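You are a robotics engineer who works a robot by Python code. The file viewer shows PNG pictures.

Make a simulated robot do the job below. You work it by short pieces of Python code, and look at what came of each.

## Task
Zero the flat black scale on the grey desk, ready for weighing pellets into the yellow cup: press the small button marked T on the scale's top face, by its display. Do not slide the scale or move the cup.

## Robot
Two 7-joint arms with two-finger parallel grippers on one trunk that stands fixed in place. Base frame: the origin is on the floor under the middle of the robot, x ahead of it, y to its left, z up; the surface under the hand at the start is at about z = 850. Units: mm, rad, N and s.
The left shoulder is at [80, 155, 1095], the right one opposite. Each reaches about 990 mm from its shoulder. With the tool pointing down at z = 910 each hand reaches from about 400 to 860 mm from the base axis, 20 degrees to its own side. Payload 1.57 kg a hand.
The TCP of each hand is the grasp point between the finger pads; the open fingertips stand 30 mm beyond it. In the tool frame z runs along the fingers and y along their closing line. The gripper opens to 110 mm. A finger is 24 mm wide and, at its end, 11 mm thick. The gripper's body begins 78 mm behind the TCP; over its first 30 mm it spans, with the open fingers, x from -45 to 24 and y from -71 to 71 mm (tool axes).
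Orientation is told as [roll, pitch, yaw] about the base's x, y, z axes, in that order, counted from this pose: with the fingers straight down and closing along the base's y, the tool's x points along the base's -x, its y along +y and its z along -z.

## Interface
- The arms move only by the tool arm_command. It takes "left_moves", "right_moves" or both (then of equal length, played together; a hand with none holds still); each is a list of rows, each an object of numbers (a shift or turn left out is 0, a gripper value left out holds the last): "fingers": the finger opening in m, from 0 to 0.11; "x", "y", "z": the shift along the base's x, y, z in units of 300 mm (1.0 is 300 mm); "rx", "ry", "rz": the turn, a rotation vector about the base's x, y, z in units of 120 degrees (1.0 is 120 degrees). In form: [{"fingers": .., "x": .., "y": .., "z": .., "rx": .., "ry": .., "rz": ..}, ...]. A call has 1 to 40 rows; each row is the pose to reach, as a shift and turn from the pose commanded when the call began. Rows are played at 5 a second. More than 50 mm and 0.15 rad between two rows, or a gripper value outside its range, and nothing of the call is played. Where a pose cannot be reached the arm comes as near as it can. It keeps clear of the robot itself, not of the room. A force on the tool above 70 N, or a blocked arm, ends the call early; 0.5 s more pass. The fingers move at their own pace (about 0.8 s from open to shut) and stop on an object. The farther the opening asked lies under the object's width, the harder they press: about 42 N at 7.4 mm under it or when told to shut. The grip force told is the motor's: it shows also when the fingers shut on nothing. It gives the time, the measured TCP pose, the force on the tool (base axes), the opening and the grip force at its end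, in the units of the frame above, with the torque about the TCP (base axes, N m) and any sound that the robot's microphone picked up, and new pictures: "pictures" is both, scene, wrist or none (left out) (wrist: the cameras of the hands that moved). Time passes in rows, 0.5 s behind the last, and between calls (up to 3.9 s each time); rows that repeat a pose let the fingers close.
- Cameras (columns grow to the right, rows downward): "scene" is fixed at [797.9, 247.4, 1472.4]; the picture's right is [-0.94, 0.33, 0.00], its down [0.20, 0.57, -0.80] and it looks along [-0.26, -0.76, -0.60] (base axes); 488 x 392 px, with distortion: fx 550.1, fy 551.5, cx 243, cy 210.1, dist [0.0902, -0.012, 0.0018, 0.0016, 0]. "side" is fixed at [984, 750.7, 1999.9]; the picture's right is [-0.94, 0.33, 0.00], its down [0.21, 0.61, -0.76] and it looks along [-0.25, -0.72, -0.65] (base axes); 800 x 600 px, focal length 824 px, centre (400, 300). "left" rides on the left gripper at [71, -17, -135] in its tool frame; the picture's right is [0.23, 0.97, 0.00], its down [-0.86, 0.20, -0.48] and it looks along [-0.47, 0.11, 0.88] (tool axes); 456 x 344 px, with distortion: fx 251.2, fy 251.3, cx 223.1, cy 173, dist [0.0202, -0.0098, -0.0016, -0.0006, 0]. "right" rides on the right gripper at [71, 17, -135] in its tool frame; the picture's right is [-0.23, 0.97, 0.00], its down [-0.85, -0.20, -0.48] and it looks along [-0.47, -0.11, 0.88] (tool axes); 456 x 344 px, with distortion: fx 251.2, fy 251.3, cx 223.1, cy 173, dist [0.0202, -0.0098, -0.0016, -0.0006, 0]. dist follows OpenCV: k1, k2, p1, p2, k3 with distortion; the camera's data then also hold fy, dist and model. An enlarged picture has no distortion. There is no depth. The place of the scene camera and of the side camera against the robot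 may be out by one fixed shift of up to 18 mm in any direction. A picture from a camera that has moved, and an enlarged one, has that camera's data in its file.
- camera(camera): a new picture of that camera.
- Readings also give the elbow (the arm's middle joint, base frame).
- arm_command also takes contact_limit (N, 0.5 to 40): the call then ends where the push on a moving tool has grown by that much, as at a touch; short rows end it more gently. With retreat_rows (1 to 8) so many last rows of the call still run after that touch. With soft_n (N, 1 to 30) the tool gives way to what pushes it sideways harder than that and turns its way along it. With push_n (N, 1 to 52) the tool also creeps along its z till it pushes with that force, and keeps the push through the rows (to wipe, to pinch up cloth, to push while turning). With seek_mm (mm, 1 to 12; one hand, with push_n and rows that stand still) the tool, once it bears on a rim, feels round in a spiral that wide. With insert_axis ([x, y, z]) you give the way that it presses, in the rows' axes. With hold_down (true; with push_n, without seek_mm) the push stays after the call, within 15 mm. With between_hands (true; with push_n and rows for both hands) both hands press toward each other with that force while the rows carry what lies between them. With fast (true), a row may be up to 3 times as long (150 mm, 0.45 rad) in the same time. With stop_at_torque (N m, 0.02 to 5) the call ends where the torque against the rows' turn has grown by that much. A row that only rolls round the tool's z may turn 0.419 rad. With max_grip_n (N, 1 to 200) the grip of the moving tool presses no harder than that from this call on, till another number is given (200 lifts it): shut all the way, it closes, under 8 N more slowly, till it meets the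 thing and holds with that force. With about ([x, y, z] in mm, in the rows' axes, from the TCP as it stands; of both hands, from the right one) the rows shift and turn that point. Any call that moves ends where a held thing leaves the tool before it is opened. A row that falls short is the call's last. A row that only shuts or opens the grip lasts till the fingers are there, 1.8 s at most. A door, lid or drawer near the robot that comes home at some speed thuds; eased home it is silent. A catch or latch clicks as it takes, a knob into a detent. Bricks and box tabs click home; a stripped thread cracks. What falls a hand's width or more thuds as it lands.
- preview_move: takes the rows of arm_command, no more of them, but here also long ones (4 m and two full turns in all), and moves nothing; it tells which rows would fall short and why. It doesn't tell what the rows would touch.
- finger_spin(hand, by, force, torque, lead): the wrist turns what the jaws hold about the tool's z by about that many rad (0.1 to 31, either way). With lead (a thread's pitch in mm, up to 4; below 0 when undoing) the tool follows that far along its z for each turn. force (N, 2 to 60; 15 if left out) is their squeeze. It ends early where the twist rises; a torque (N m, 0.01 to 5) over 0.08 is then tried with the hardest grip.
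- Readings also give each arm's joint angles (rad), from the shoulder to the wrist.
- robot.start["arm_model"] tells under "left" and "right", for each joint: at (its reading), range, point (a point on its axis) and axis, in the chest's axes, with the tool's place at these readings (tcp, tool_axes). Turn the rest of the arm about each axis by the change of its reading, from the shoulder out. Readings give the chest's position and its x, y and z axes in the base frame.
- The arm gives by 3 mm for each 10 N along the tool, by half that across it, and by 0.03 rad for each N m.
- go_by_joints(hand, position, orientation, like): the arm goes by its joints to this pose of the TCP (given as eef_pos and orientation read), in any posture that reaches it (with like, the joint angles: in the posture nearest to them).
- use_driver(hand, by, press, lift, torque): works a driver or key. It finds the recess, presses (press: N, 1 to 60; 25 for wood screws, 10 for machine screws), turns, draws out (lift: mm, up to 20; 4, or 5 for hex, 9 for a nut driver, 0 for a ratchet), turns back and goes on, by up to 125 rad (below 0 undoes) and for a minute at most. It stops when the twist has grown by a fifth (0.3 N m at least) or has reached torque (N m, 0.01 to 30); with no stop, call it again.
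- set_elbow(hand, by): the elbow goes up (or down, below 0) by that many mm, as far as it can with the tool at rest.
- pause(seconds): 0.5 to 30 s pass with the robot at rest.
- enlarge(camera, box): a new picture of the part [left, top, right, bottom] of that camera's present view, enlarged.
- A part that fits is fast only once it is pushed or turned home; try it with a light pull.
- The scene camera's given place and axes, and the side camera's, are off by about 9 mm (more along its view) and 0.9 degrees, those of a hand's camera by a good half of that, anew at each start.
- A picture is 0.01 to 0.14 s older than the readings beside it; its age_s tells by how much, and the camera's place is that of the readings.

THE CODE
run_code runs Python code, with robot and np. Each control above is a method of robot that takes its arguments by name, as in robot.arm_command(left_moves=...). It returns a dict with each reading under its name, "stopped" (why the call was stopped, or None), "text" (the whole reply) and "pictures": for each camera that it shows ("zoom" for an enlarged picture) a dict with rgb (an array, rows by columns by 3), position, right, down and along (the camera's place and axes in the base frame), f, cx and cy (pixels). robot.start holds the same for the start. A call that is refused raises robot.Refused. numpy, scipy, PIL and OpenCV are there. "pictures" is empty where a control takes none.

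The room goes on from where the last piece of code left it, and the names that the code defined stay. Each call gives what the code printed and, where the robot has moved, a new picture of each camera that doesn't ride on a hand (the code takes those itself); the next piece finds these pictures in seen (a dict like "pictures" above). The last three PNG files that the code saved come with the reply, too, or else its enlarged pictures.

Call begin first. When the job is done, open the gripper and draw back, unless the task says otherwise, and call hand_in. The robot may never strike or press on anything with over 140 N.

Request:
begin()

```text
The code runs in /workdir/runs/start0.
time_s: 0.0
left_eef_pos: [625.1, -48.3, 1091.4]
left_orientation: [-0.001, 0.0, 0.002]
left_ft_force: [-0.1, -0.9, 0.6]
left_moment: [-0.01, -0.03, -0.02]
left_finger_gap: 110.1
left_grip_force: 0.1
left_joint angles: [-0.466, 0.604, -0.082, 1.354, -0.106, 1.246, 0.435]
left_elbow: [310.8, 93.8, 1412.0]
right_eef_pos: [489.5, -483.9, 1130.7]
right_orientation: [0.001, 0.001, 0.0]
right_ft_force: [0.8, -0.5, -0.1]
right_moment: [0.02, -0.02, 0.01]
right_finger_gap: 109.9
right_grip_force: 0.1
right_joint angles: [0.661, 0.274, 0.075, 1.518, -0.159, 1.264, -0.55]
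right_elbow: [197.8, -296.2, 1444.5]
chest position: [84.7, -1.1, 1095.0]
chest axes: [[1.0, 0.0004, -0.0032], [-0.0004, 1.0, 0.0012], [0.0032, -0.0012, 1.0]]
at 0 s; pictures: scene, side
```

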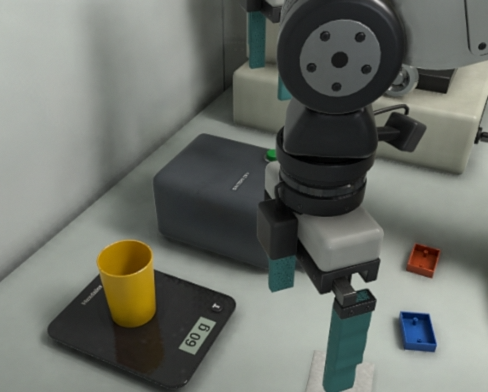

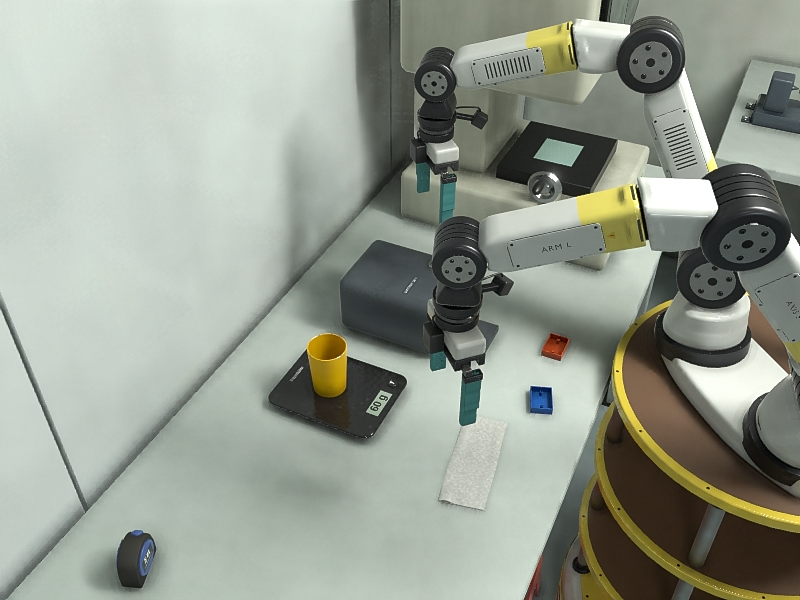

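```python
from PIL import Image
print(robot.start.keys())
z1=robot.enlarge(camera="scene", box=[160,270,260,370])
z2=robot.enlarge(camera="side", box=[340,350,440,450])
l=robot.camera(camera="left")
for n,p in [("a",z1["pictures"]["zoom"]),("b",z2["pictures"]["zoom"]),("c",l["pictures"]["left"])]:
    Image.fromarray(p["rgb"]).save(n+".png")
    print({k:v for k,v in p.items() if k!="rgb"},p["rgb"].shape)
```

```text
dict_keys(['stopped', 'text', 'time_s', 'left_eef_pos', 'left_orientation', 'left_ft_force', 'left_moment', 'left_finger_gap', 'left_grip_force', 'left_joint angles', 'left_elbow', 'right_eef_pos', 'right_orientation', 'right_ft_force', 'right_moment', 'right_finger_gap', 'right_grip_force', 'right_joint angles', 'right_elbow', 'chest position', 'chest axes', 'pictures', 'arm_model'])
{'position': array([ 797.9,  247.4, 1472.4]), 'right': array([-0.9447,  0.328 ,  0.    ]), 'down': array([ 0.1962,  0.5651, -0.8013]), 'along': array([-0.2628, -0.757 , -0.5982]), 'f': 2187.9, 'cx': 374.7, 'cy': -237.0, 'age_s': 0.037} (392, 488, 3)
{'position': array([ 984. ,  750.7, 1999.9]), 'right': array([-0.9445,  0.3286,  0.    ]), 'down': array([ 0.2125,  0.611 , -0.7626]), 'along': array([-0.2506, -0.7202, -0.6469]), 'f': 4945.5, 'cx': 460.0, 'cy': -300.0, 'age_s': 0.04} (600, 800, 3)
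{'position': array([ 554. ,  -65.8, 1227.2]), 'right': array([-0.2283,  0.9736,  0.0013]), 'down': array([0.8557, 0.1999, 0.4773]), 'along': array([ 0.4644,  0.1101, -0.8787]), 'f': 251.2, 'cx': 223.1, 'cy': 173.0, 'fy': 251.3, 'dist': array([ 0.0202, -0.0098, -0.0016, -0.0006,  0.    ]), 'model': 'radial', 'age_s': 0.02} (344, 456, 3)
at 0 s; pictures: a.png, b.png, c.png
```

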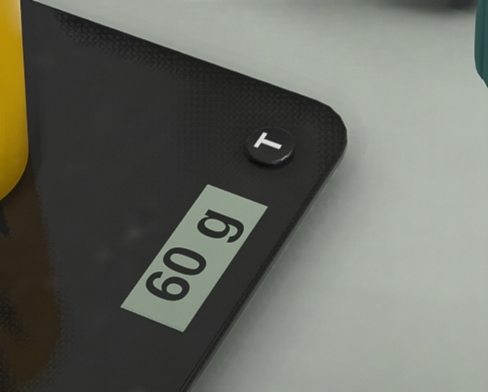

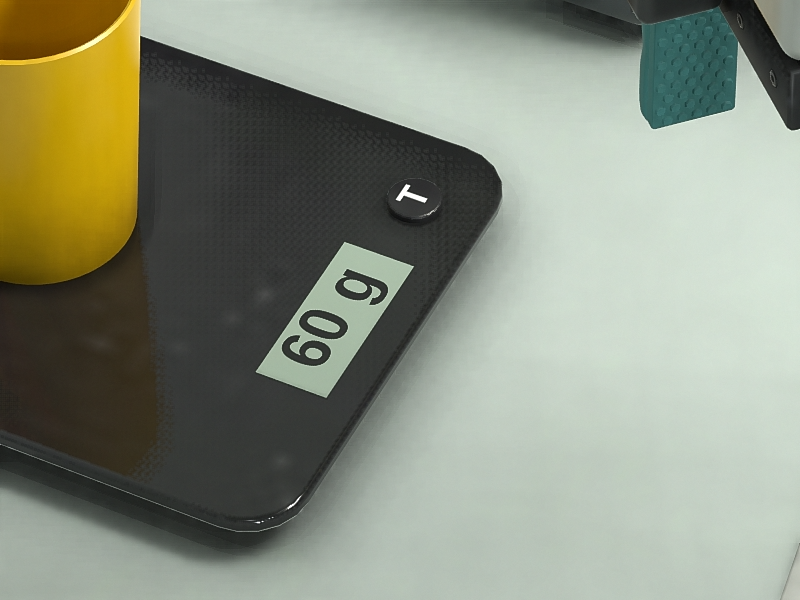

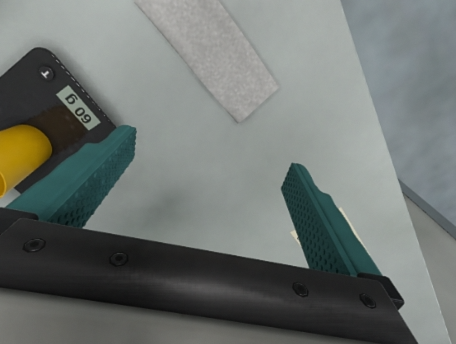

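```python
import cv2
def ray(p,u,v):
    if 'dist' in p:
        K=np.array([[p['f'],0,p['cx']],[0,p.get('fy',p['f']),p['cy']],[0,0,1]])
        x,y=cv2.undistortPoints(np.array([[[u,v]]],float),K,np.array(p['dist']))[0,0]
    else:
        x,y=(u-p['cx'])/p['f'],(v-p['cy'])/p['f']
    d=np.array(p['along'])+x*np.array(p['right'])+y*np.array(p['down'])
    return np.array(p['position'],float),d/np.linalg.norm(d)
def tri(rs):
    A=np.zeros((3,3));b=np.zeros(3)
    for o,d in rs:
        M=np.eye(3)-np.outer(d,d);A+=M;b+=M@o
    X=np.linalg.solve(A,b)
    return X,[round(float(np.linalg.norm(np.cross(X-o,d))),1) for o,d in rs]
def atz(r,z):
    o,d=r;return o+d*(z-o[2])/d[2]
P1=z1["pictures"]["zoom"];P2=z2["pictures"]["zoom"];P3=l["pictures"]["left"]
rs=[ray(P1,270,145),ray(P2,414,198),ray(P3,47,73)]
print(tri(rs)); print(tri([rs[0],rs[2]]),tri(rs[1:]))
for z in (850,870,880): print(z,[atz(r,z).round(1) for r in rs])
S=robot.start['pictures']
print("cup rim",tri([ray(S['scene'],125,258),ray(S['side'],327,347)]))
print("cup base",atz(ray(S['scene'],133,309),870),atz(ray(S['side'],330,385),870))
for nm,uv in dict(c1=(236,300),c2=(178,392),c3=(47,331)).items(): print(nm,atz(ray(S['scene'],*uv),870))
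for nm,uv in dict(boxtop1=(153,176),boxtop2=(203,133),boxbot=(160,238),boxbot2=(268,272)).items(): print(nm,atz(ray(S['scene'],*uv),850),atz(ray(S['scene'],*uv),950))
```

```text
(array([ 647.95143891, -274.74686627,  887.02622595]), [10.9, 7.0, 3.9])
(array([ 650.00544907, -279.35474906,  885.7323175 ]), [7.4, 7.4]) (array([ 644.95580785, -270.1071459 ,  885.56350309]), [1.5, 1.5])
850 [array([ 643.3, -321. ,  850. ]), array([ 633.8, -300.7,  850. ]), array([ 655.3, -293.2,  850. ])]
870 [array([ 648.3, -302.7,  870. ]), array([ 639.9, -282.5,  870. ]), array([ 650. , -281.1,  870. ])]
880 [array([ 650.8, -293.6,  880. ]), array([ 642.9, -273.3,  880. ]), array([ 647.3, -275.1,  880. ])]
cup rim (array([ 773.3979861 , -215.09362369, 1071.3314527 ]), [3.8, 3.8])
cup base [ 765.33913704 -339.30730654  870.        ] [ 752.79025859 -316.2045528   870.        ]
c1 [ 616.87055515 -306.16863126  870.        ]
c2 [ 735.98742393 -181.07431172  870.        ]
c3 [ 885.02524919 -338.7971286   870.        ]
boxtop1 [ 661.08053022 -711.62031421  850.        ] [ 683.06309285 -557.53607349  950.        ]
boxtop2 [ 514.3264676 -852.928939   850.       ] [ 559.8877678  -676.14087039  950.        ]
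boxbot [ 690.1027042 -510.7399676  850.       ] [ 707.42232114 -388.93084684  950.        ]
boxbot2 [ 541.27132005 -366.75451147  850.        ] [ 582.50343444 -268.07930076  950.        ]
at 0 s; pictures: none, as the robot has not moved
```

```python
def rows_to(d,step=35,fingers=None,hold=0):
    d=np.array(d,float);n=max(1,int(np.ceil(np.linalg.norm(d)/step)))
    R=[]
    for i in list(range(1,n+1))+[n]*hold:
        s=d*i/n/300
        r=dict(x=float(s[0]),y=float(s[1]),z=float(s[2]))
        if fingers is not None:r['fingers']=fingers
        R.append(r)
    return R
cur=np.array(robot.start['left_eef_pos'])
R=rows_to(np.array([640,-255,1050])-cur,step=25,fingers=0.0,hold=2)
print(robot.preview_move(left_moves=R)['text'])
```

```text
every row is in reach
at 0 s; pictures: scene, side
```

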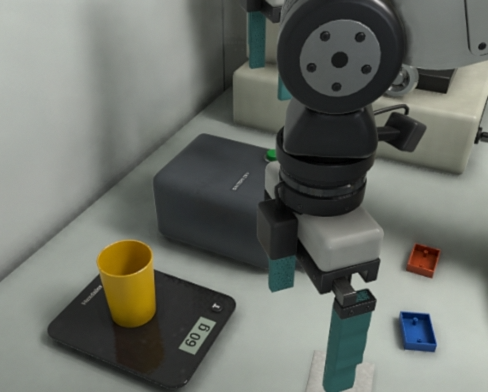

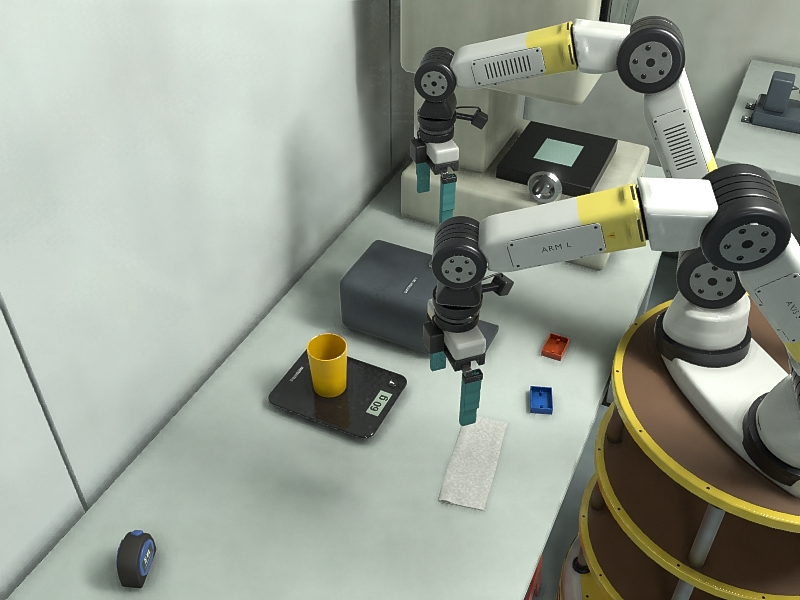

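```python
r=robot.arm_command(left_moves=R,pictures="wrist")
print(r['text'])
W1=r['pictures']['left']; Image.fromarray(W1['rgb']).resize((912,688),Image.LANCZOS).save('a.png')
```

```text
time_s: 3.0
left_eef_pos: [638.2, -254.4, 1048.4]
left_orientation: [0.004, -0.003, 0.002]
left_ft_force: [-0.1, -0.8, 1.1]
left_mean force: [-0.09, -0.16, -0.13]
left_moment: [0.01, -0.05, -0.01]
left_finger_gap: 0.0
left_grip_force: 31.0
left_joint angles: [-0.682, 1.03, -0.051, 0.759, -0.089, 1.45, 0.672]
left_elbow: [357.8, -36.8, 1298.7]
right_eef_pos: [489.4, -483.8, 1130.7]
right_orientation: [0.001, 0.001, 0.0]
right_ft_force: [0.1, -0.2, -0.3]
right_mean force: [-0.19, 0.26, -0.31]
right_moment: [0.03, -0.02, 0.0]
right_finger_gap: 109.9
right_grip_force: 0.1
right_joint angles: [0.661, 0.272, 0.075, 1.518, -0.159, 1.265, -0.548]
right_elbow: [192.1, -299.0, 1443.8]
left joints allow a turn about the tool's z of: [3.84, -2.443]
chest position: [84.2, -1.1, 1094.1]
chest axes: [[1.0, -0.0001, -0.0032], [0.0001, 1.0, 0.0017], [0.0032, -0.0017, 1.0]]
at 3 s; pictures: scene, side, a.png
```

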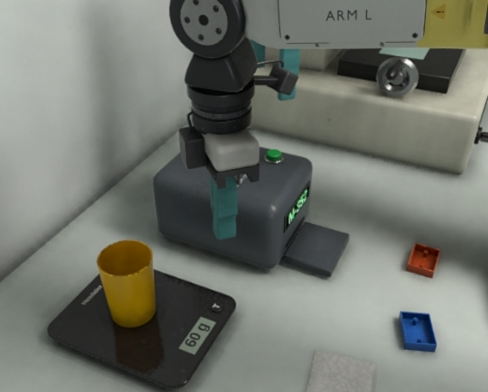

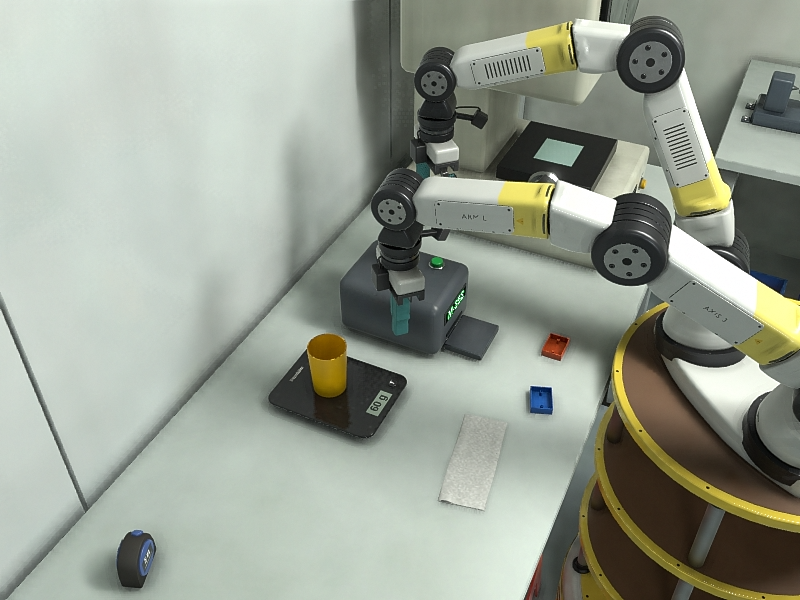

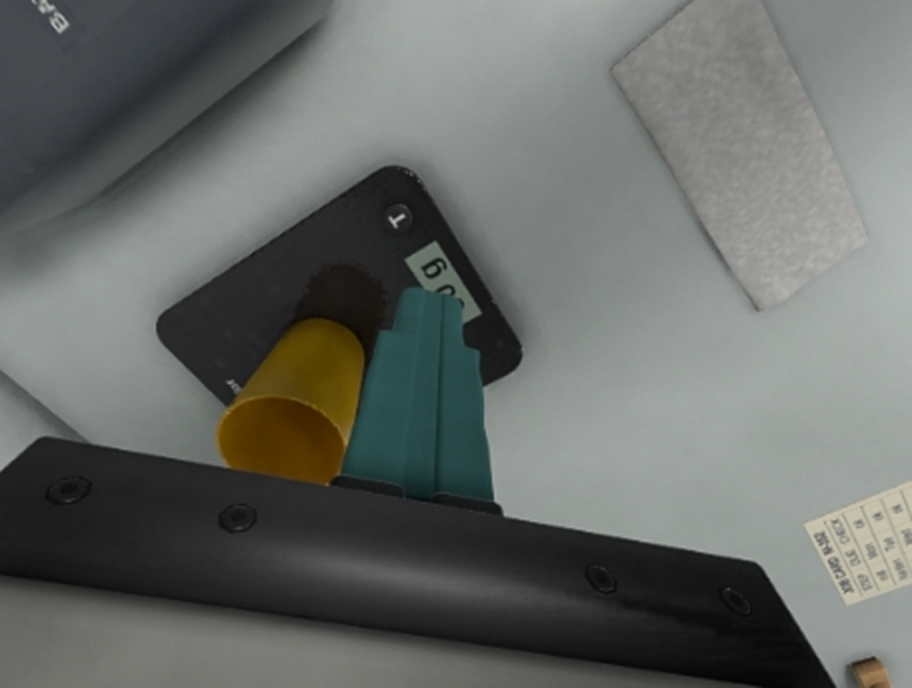

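```python
print(tri([ray(P3,47,73),ray(W1,398/2-.25,217.5/2-.25)]))
print(tri([ray(P3,47,73),ray(W1,398/2-.25,217.5/2-.25),rs[1]]))
for z in (865,875,885): print(atz(ray(W1,398/2-.25,217.5/2-.25),z))
zz=robot.enlarge(camera="left",box=[160,75,260,175])['pictures']['zoom']; Z1=zz
Image.fromarray(zz['rgb']).save('a.png')
cur=np.array(r['left_eef_pos'])
r=robot.arm_command(left_moves=rows_to(np.array([645,-270,960])-cur,step=20,hold=2),pictures="wrist")
print(r['left_eef_pos'],r['left_orientation'],r['stopped'])
W2=r['pictures']['left']; Image.fromarray(W2['rgb']).resize((912,688),Image.LANCZOS).save('b.png')
Z2=robot.enlarge(camera="left",box=[160,75,260,175])['pictures']['zoom']
Image.fromarray(Z2['rgb']).save('c.png')
```

```text
(array([ 650.50374099, -281.41108312,  869.60608081]), [0.4, 0.4])
(array([ 646.20748448, -277.98437916,  877.4921549 ]), [2.2, 4.0, 4.7])
[ 652.17961019 -281.55483766  865.        ]
[ 649.47517656 -281.2525572   875.        ]
[ 646.77074293 -280.95027675  885.        ]
[646.5, -268.3, 960.5] [0.005, -0.001, 0.002] None
at 5 s; pictures: scene, side, a.png, b.png, c.png
```

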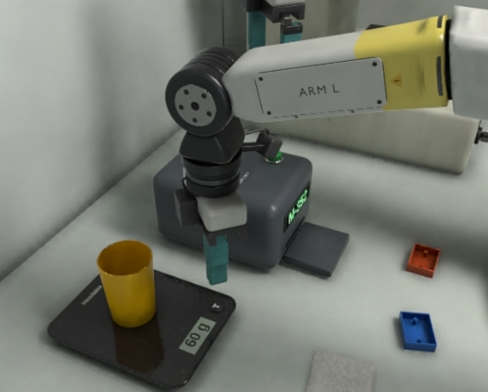

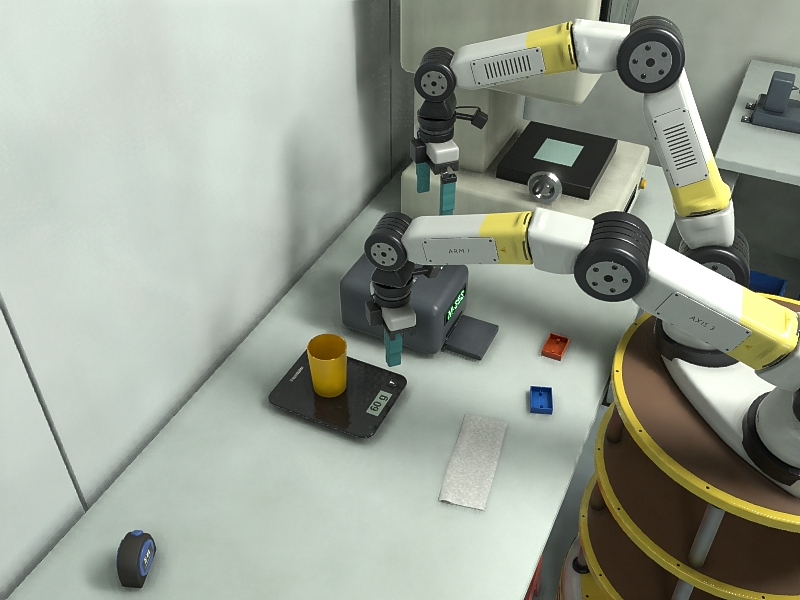

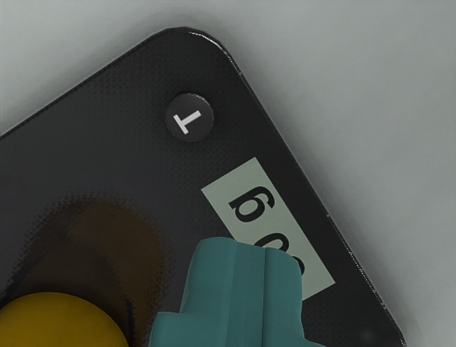

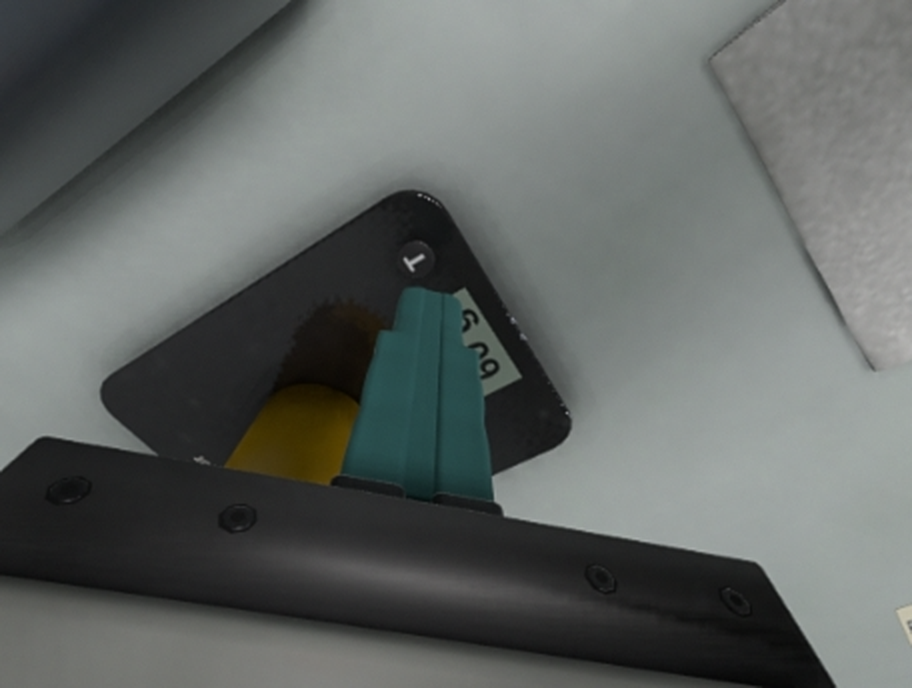

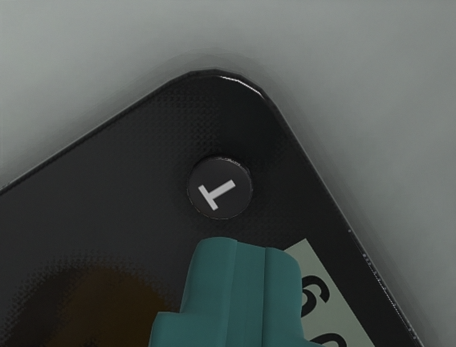

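```python
from scipy.spatial.transform import Rotation as Rot
def proj(p,X):
    d=np.array(X)-np.array(p['position']);z=d@p['along']
    return np.array([p['cx']+p['f']*(d@p['right'])/z,p['cy']+p['f']*(d@p['down'])/z])
ra=[ray(P3,47,73),ray(Z1,189,118),ray(Z2,220,189)]
print(tri(ra),tri(ra[1:]))
for z in (865,870,875): print(atz(ra[2],z))
tcp=np.array(r['left_eef_pos']);Rm=Rot.from_euler('xyz',r['left_orientation']).as_matrix()
for dx in(-12,-8,0):
  for dy in (-11,0,11):
    print(dx,dy,proj(Z2,tcp+Rm@np.array([dx,dy,-30])).round(0))
A=robot.enlarge(camera="scene",box=[175,240,265,330])['pictures']['zoom']
B=robot.enlarge(camera="side",box=[355,325,435,405])['pictures']['zoom']
Image.fromarray(A['rgb']).save('a.png');Image.fromarray(B['rgb']).save('b.png')
for p in (A,B):
  print([proj(p,tcp+Rm@np.array([dx,dy,-30])).round(0) for dx,dy in ((12,11),(-12,11),(-12,-11),(0,0))])
```

```text
(array([ 652.15908668, -282.60411694,  868.12725008]), [1.6, 1.4, 2.2]) (array([ 654.06559891, -282.66475489,  864.72995311]), [1.7, 1.7])
[ 654.96957107 -284.02377566  865.        ]
[ 653.23469566 -284.12112721  870.        ]
[ 651.49982026 -284.21847876  875.        ]
-12 -11 [248. 207.]
-12 0 [302. 218.]
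-12 11 [355. 230.]
-8 -11 [244. 225.]
-8 0 [297. 237.]
-8 11 [350. 248.]
0 -11 [236. 261.]
0 0 [288. 272.]
0 11 [340. 283.]
[array([235., 265.]), array([309., 246.]), array([287., 199.]), array([261., 232.])]
[array([340., 351.]), array([433., 328.]), array([404., 268.]), array([372., 309.])]
at 5 s; pictures: a.png, b.png
```

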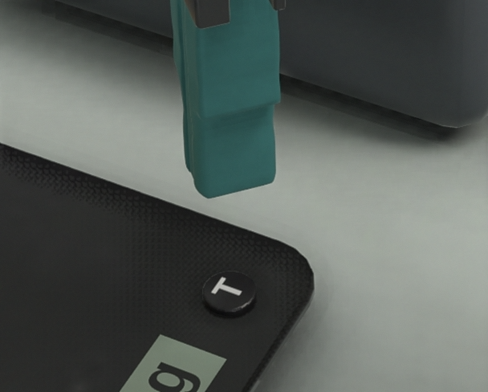

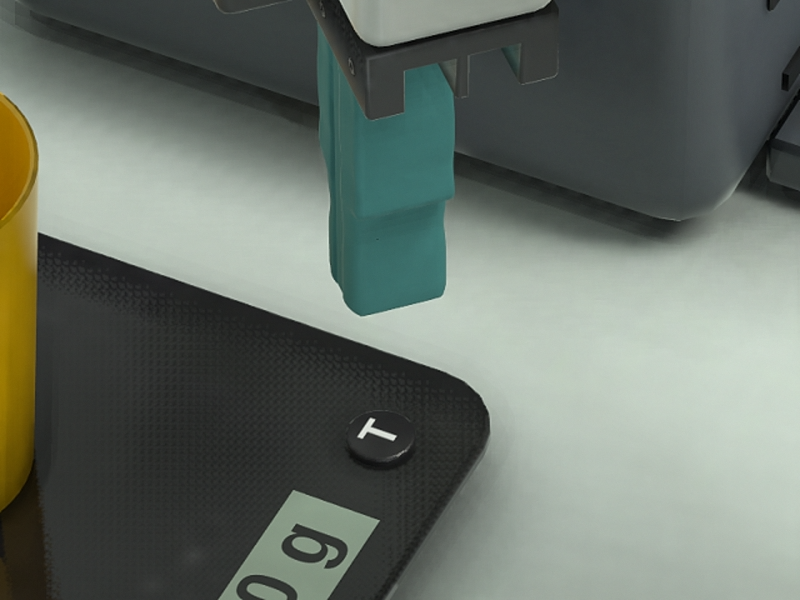

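```python
def corr(p,obs,X):
    o,d=ray(p,*obs); t=(X-o)@d
    return X-(o+t*d)
sA=corr(A,(240,190),tcp+Rm@np.array([0,10,-30]))
sB=corr(B,(401,306),tcp+Rm@np.array([0,10,-30]))
sW=corr(Z2,(250,245),tcp+Rm@np.array([-11,0,-30]))
print(sA,sB,sW)
def sh(r_,s): return (r_[0]+s,r_[1])
rr=[sh(ray(A,230,291),sA),sh(ray(B,381,435),sB),sh(ray(Z2,220,189),sW)]
print(tri(rr),tri(rr[1:]),tri([rr[0],rr[2]]))
print(tri([sh(x,sW) for x in ra]))
```

```text
[ -4.77185118  15.73689769 -14.22176314] [ 5.41032351  3.59231438 -5.16094103] [-6.13283572  9.00442637 -1.88052048]
(array([ 646.5211298 , -274.97108966,  869.02443069]), [0.2, 0.2, 0.3]) (array([ 646.52639726, -275.00716532,  869.17324594]), [0.2, 0.2]) (array([ 646.63745967, -275.02298736,  868.90366592]), [0.2, 0.2])
(array([ 646.02625096, -273.59969057,  866.2467296 ]), [1.6, 1.4, 2.2])
at 5 s; pictures: none, as the robot has not moved
```

```python
cur=np.array(r['left_eef_pos'])
r=robot.arm_command(left_moves=rows_to(np.array([646.5,-275,911])-cur,step=10,hold=3),contact_limit=4,pictures="wrist")
print(r['text'])
def look():
    global A,B,Z
    A=robot.enlarge(camera="scene",box=[175,265,265,355])['pictures']['zoom']
    B=robot.enlarge(camera="side",box=[350,345,430,425])['pictures']['zoom']
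    Z=robot.enlarge(camera="left",box=[160,95,260,195])['pictures']['zoom']
    for n,p in zip("abc",(A,B,Z)): Image.fromarray(p['rgb']).save(n+'.png')
look()
```

```text
time_s: 7.6
left_eef_pos: [646.0, -277.4, 912.2]
left_orientation: [0.005, -0.001, 0.002]
left_ft_force: [-0.2, -0.2, 0.2]
left_mean force: [0.12, -0.27, -0.31]
left_moment: [-0.02, 0.0, 0.02]
left_finger_gap: 0.0
left_grip_force: 30.9
left_joint angles: [-0.679, 1.199, -0.051, 0.81, -0.089, 1.232, 0.693]
left_elbow: [378.4, -62.4, 1237.4]
right_eef_pos: [489.5, -483.9, 1130.6]
right_orientation: [0.001, 0.001, 0.0]
right_ft_force: [0.1, -0.5, -0.3]
right_mean force: [0.09, 0.01, 0.02]
right_moment: [0.01, 0.03, 0.01]
right_finger_gap: 109.9
right_grip_force: 0.0
right_joint angles: [0.661, 0.272, 0.075, 1.518, -0.161, 1.264, -0.548]
right_elbow: [192.1, -299.0, 1443.8]
left joints allow a turn about the tool's z of: [4.014, -2.618]
chest position: [84.3, -1.2, 1094.1]
chest axes: [[1.0, 0.0, -0.0033], [0.0, 1.0, 0.0019], [0.0033, -0.0019, 1.0]]
at 8 s; pictures: scene, side, a.png, b.png, c.png
```

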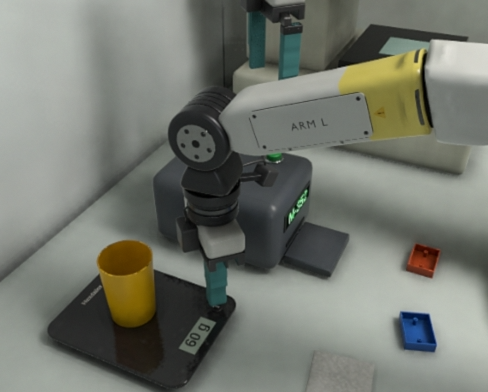

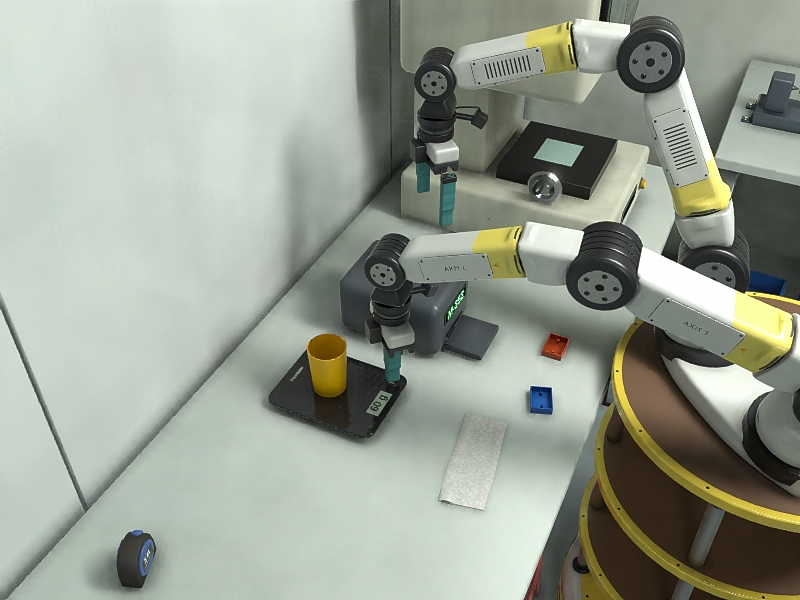

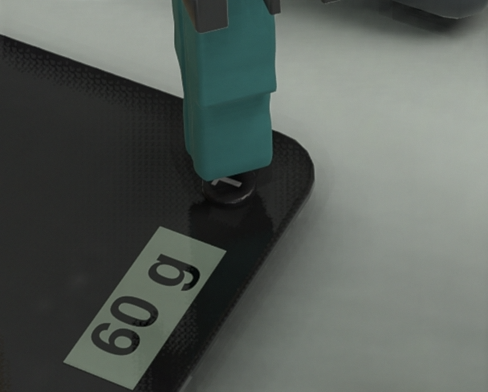

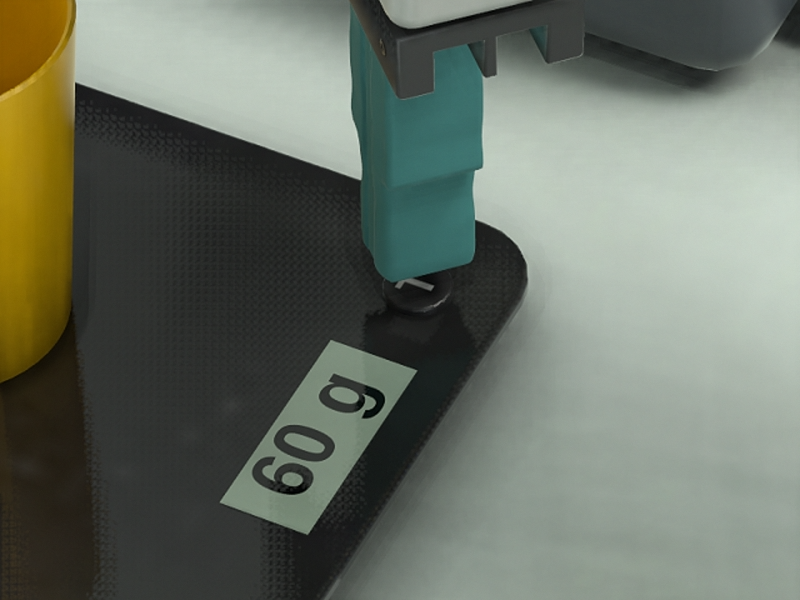

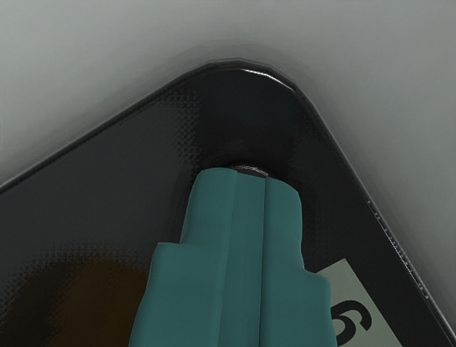

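```python
R=[dict(y=1.5/300,z=-4/300),dict(y=1.5/300,z=-7/300)]+[dict(y=1.5/300,z=-k/300) for k in np.arange(8,20.1,0.75)]
R=[{k:float(v) for k,v in x.items()} for x in R]
R+=[dict(y=1.5/300,z=2/300),dict(y=1.5/300,z=10/300)]
r=robot.arm_command(left_moves=R,contact_limit=5,retreat_rows=2)
print(r['text'])
look()
```

```text
time_s: 12.2
left_eef_pos: [644.8, -274.7, 927.3]
left_orientation: [0.005, -0.001, 0.002]
left_ft_force: [-0.3, -0.3, 0.0]
left_moment: [-0.01, 0.01, 0.01]
left_finger_gap: 0.0
left_grip_force: 30.6
left_joint angles: [-0.679, 1.176, -0.052, 0.812, -0.087, 1.251, 0.689]
left_elbow: [377.5, -60.2, 1246.4]
right_eef_pos: [489.6, -483.9, 1130.6]
right_orientation: [0.001, 0.001, 0.0]
right_ft_force: [0.0, -0.6, -0.8]
right_moment: [-0.02, 0.0, -0.02]
right_finger_gap: 109.9
right_grip_force: 0.0
right_joint angles: [0.661, 0.272, 0.075, 1.518, -0.161, 1.264, -0.548]
right_elbow: [192.1, -299.0, 1443.8]
left joints allow a turn about the tool's z of: [4.014, -2.618]
a touch in row 16; it went on from row 20
chest position: [84.3, -1.2, 1094.1]
chest axes: [[1.0, 0.0, -0.0033], [0.0, 1.0, 0.0018], [0.0033, -0.0018, 1.0]]
heard: click
at 12 s; pictures: scene, side, a.png, b.png, c.png
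```

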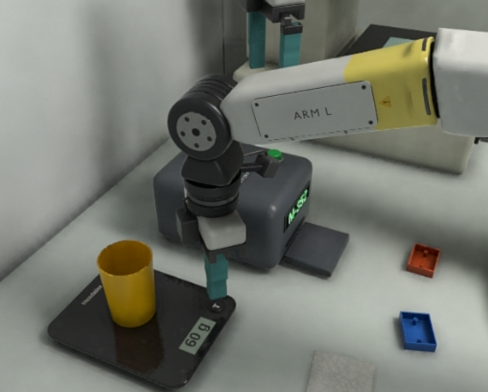

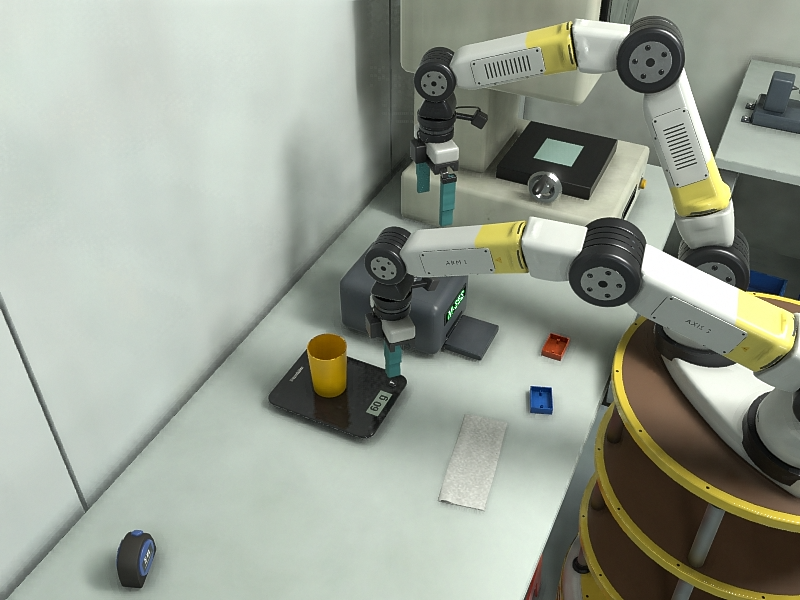

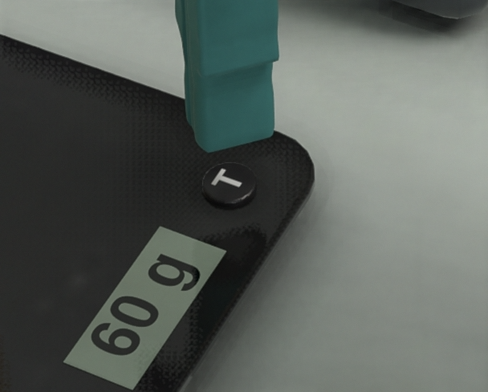

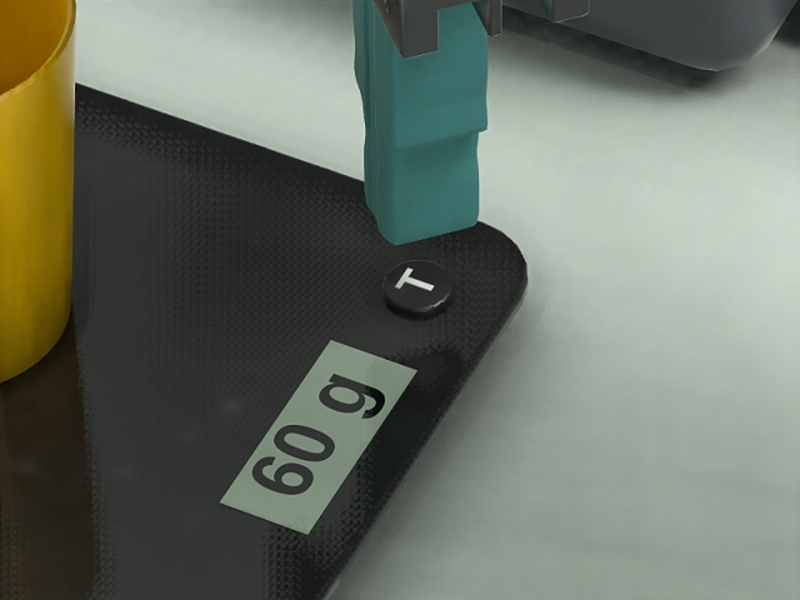

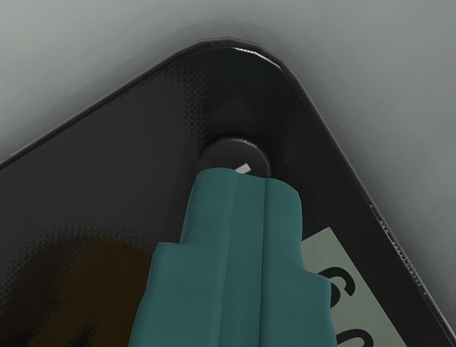

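```python
r=robot.pause(seconds=3)
print(r['text'])
look()
```

```text
time_s: 15.2
left_eef_pos: [644.5, -274.3, 927.3]
left_orientation: [0.005, -0.001, 0.002]
left_ft_force: [1.0, -0.3, 0.4]
left_mean force: [0.15, 0.14, 0.08]
left_moment: [0.03, 0.02, -0.01]
left_finger_gap: 0.0
left_grip_force: 31.1
left_joint angles: [-0.679, 1.175, -0.052, 0.815, -0.087, 1.251, 0.689]
left_elbow: [373.8, -58.3, 1247.0]
right_eef_pos: [489.5, -483.9, 1130.6]
right_orientation: [0.001, 0.001, 0.0]
right_ft_force: [0.8, 0.2, 1.0]
right_mean force: [-0.02, -0.16, 0.07]
right_moment: [0.01, 0.03, 0.02]
right_finger_gap: 109.9
right_grip_force: 0.0
right_joint angles: [0.661, 0.272, 0.075, 1.518, -0.161, 1.264, -0.548]
right_elbow: [192.1, -299.0, 1443.8]
chest position: [84.3, -1.2, 1094.1]
chest axes: [[1.0, 0.0, -0.0033], [0.0, 1.0, 0.0018], [0.0033, -0.0018, 1.0]]
at 15 s; pictures: scene, side, a.png, b.png, c.png
```

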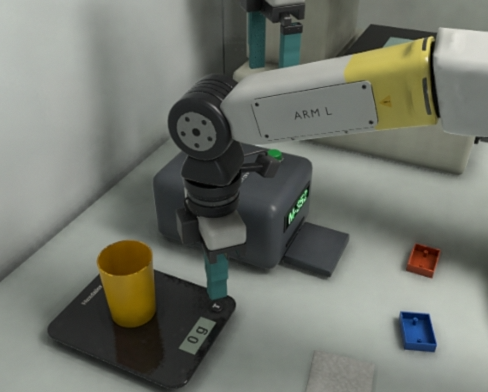

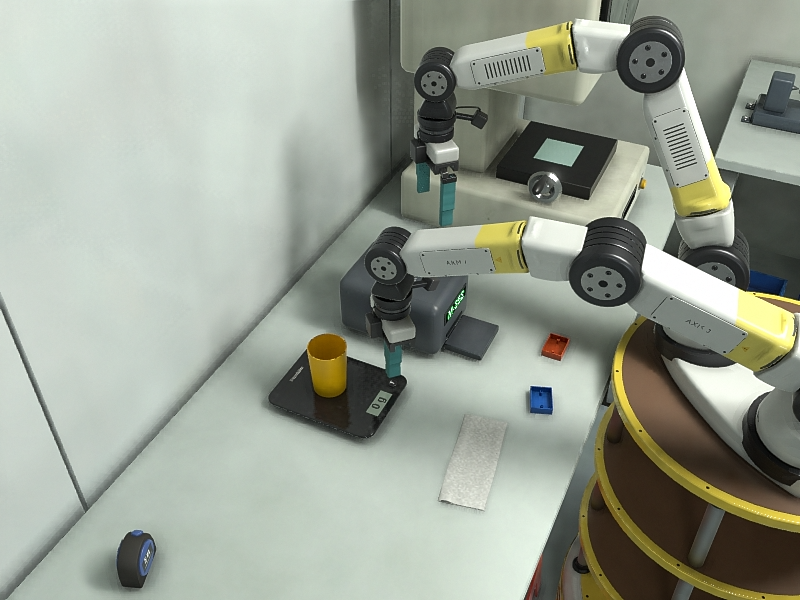

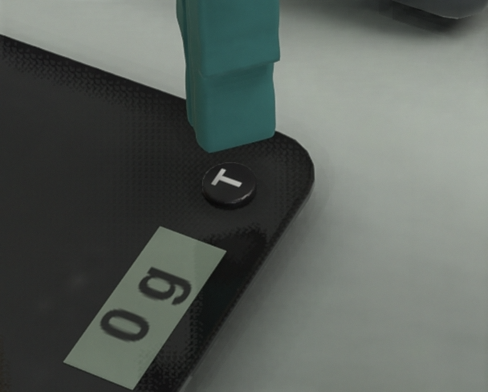

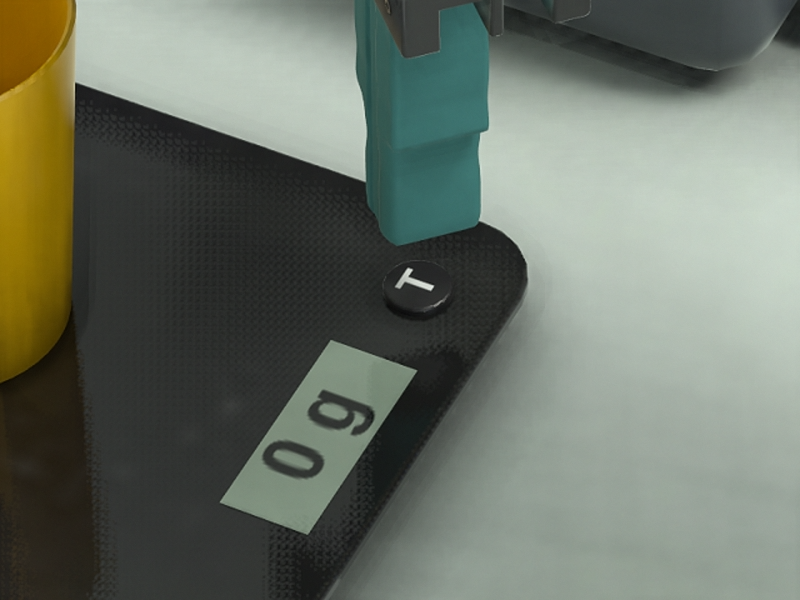

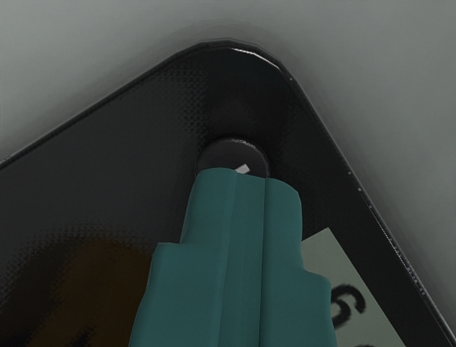

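```python
r=robot.arm_command(left_moves=rows_to([-5,10,130],step=22))
cur=np.array(r['left_eef_pos'])
r=robot.arm_command(left_moves=rows_to(np.array(robot.start['left_eef_pos'])-cur,step=25,fingers=0.11,hold=2))
print(r['left_eef_pos'],r['left_finger_gap'],r['stopped'])
r=robot.pause(seconds=4)
A=robot.enlarge(camera="scene",box=[160,270,260,370])['pictures']['zoom']
B=robot.enlarge(camera="side",box=[340,350,440,450])['pictures']['zoom']
Image.fromarray(A['rgb']).save('a.png');Image.fromarray(B['rgb']).save('b.png')
```

```text
[624.8, -47.7, 1091.2] 110.0 None
at 23 s; pictures: scene, side, a.png, b.png
```

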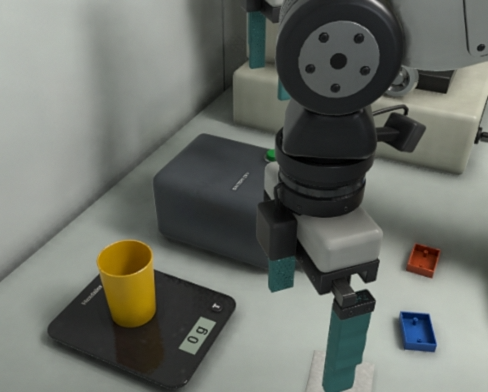

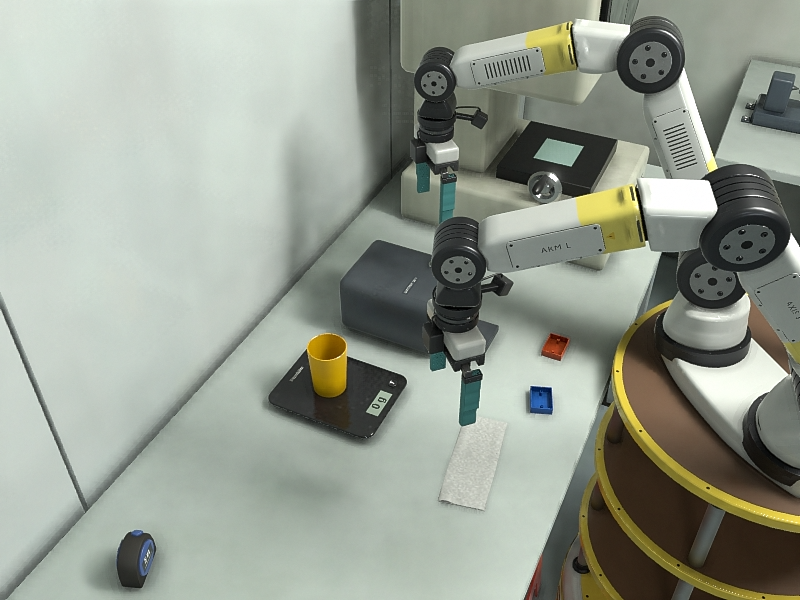

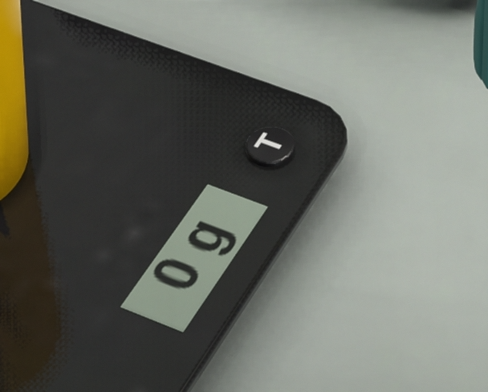

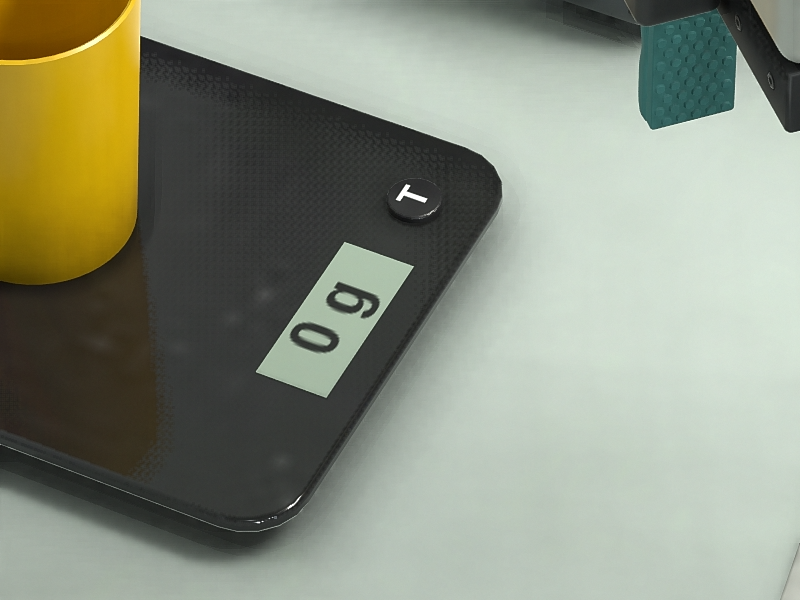

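Request:
hand_in()

```text
Handed in.
```

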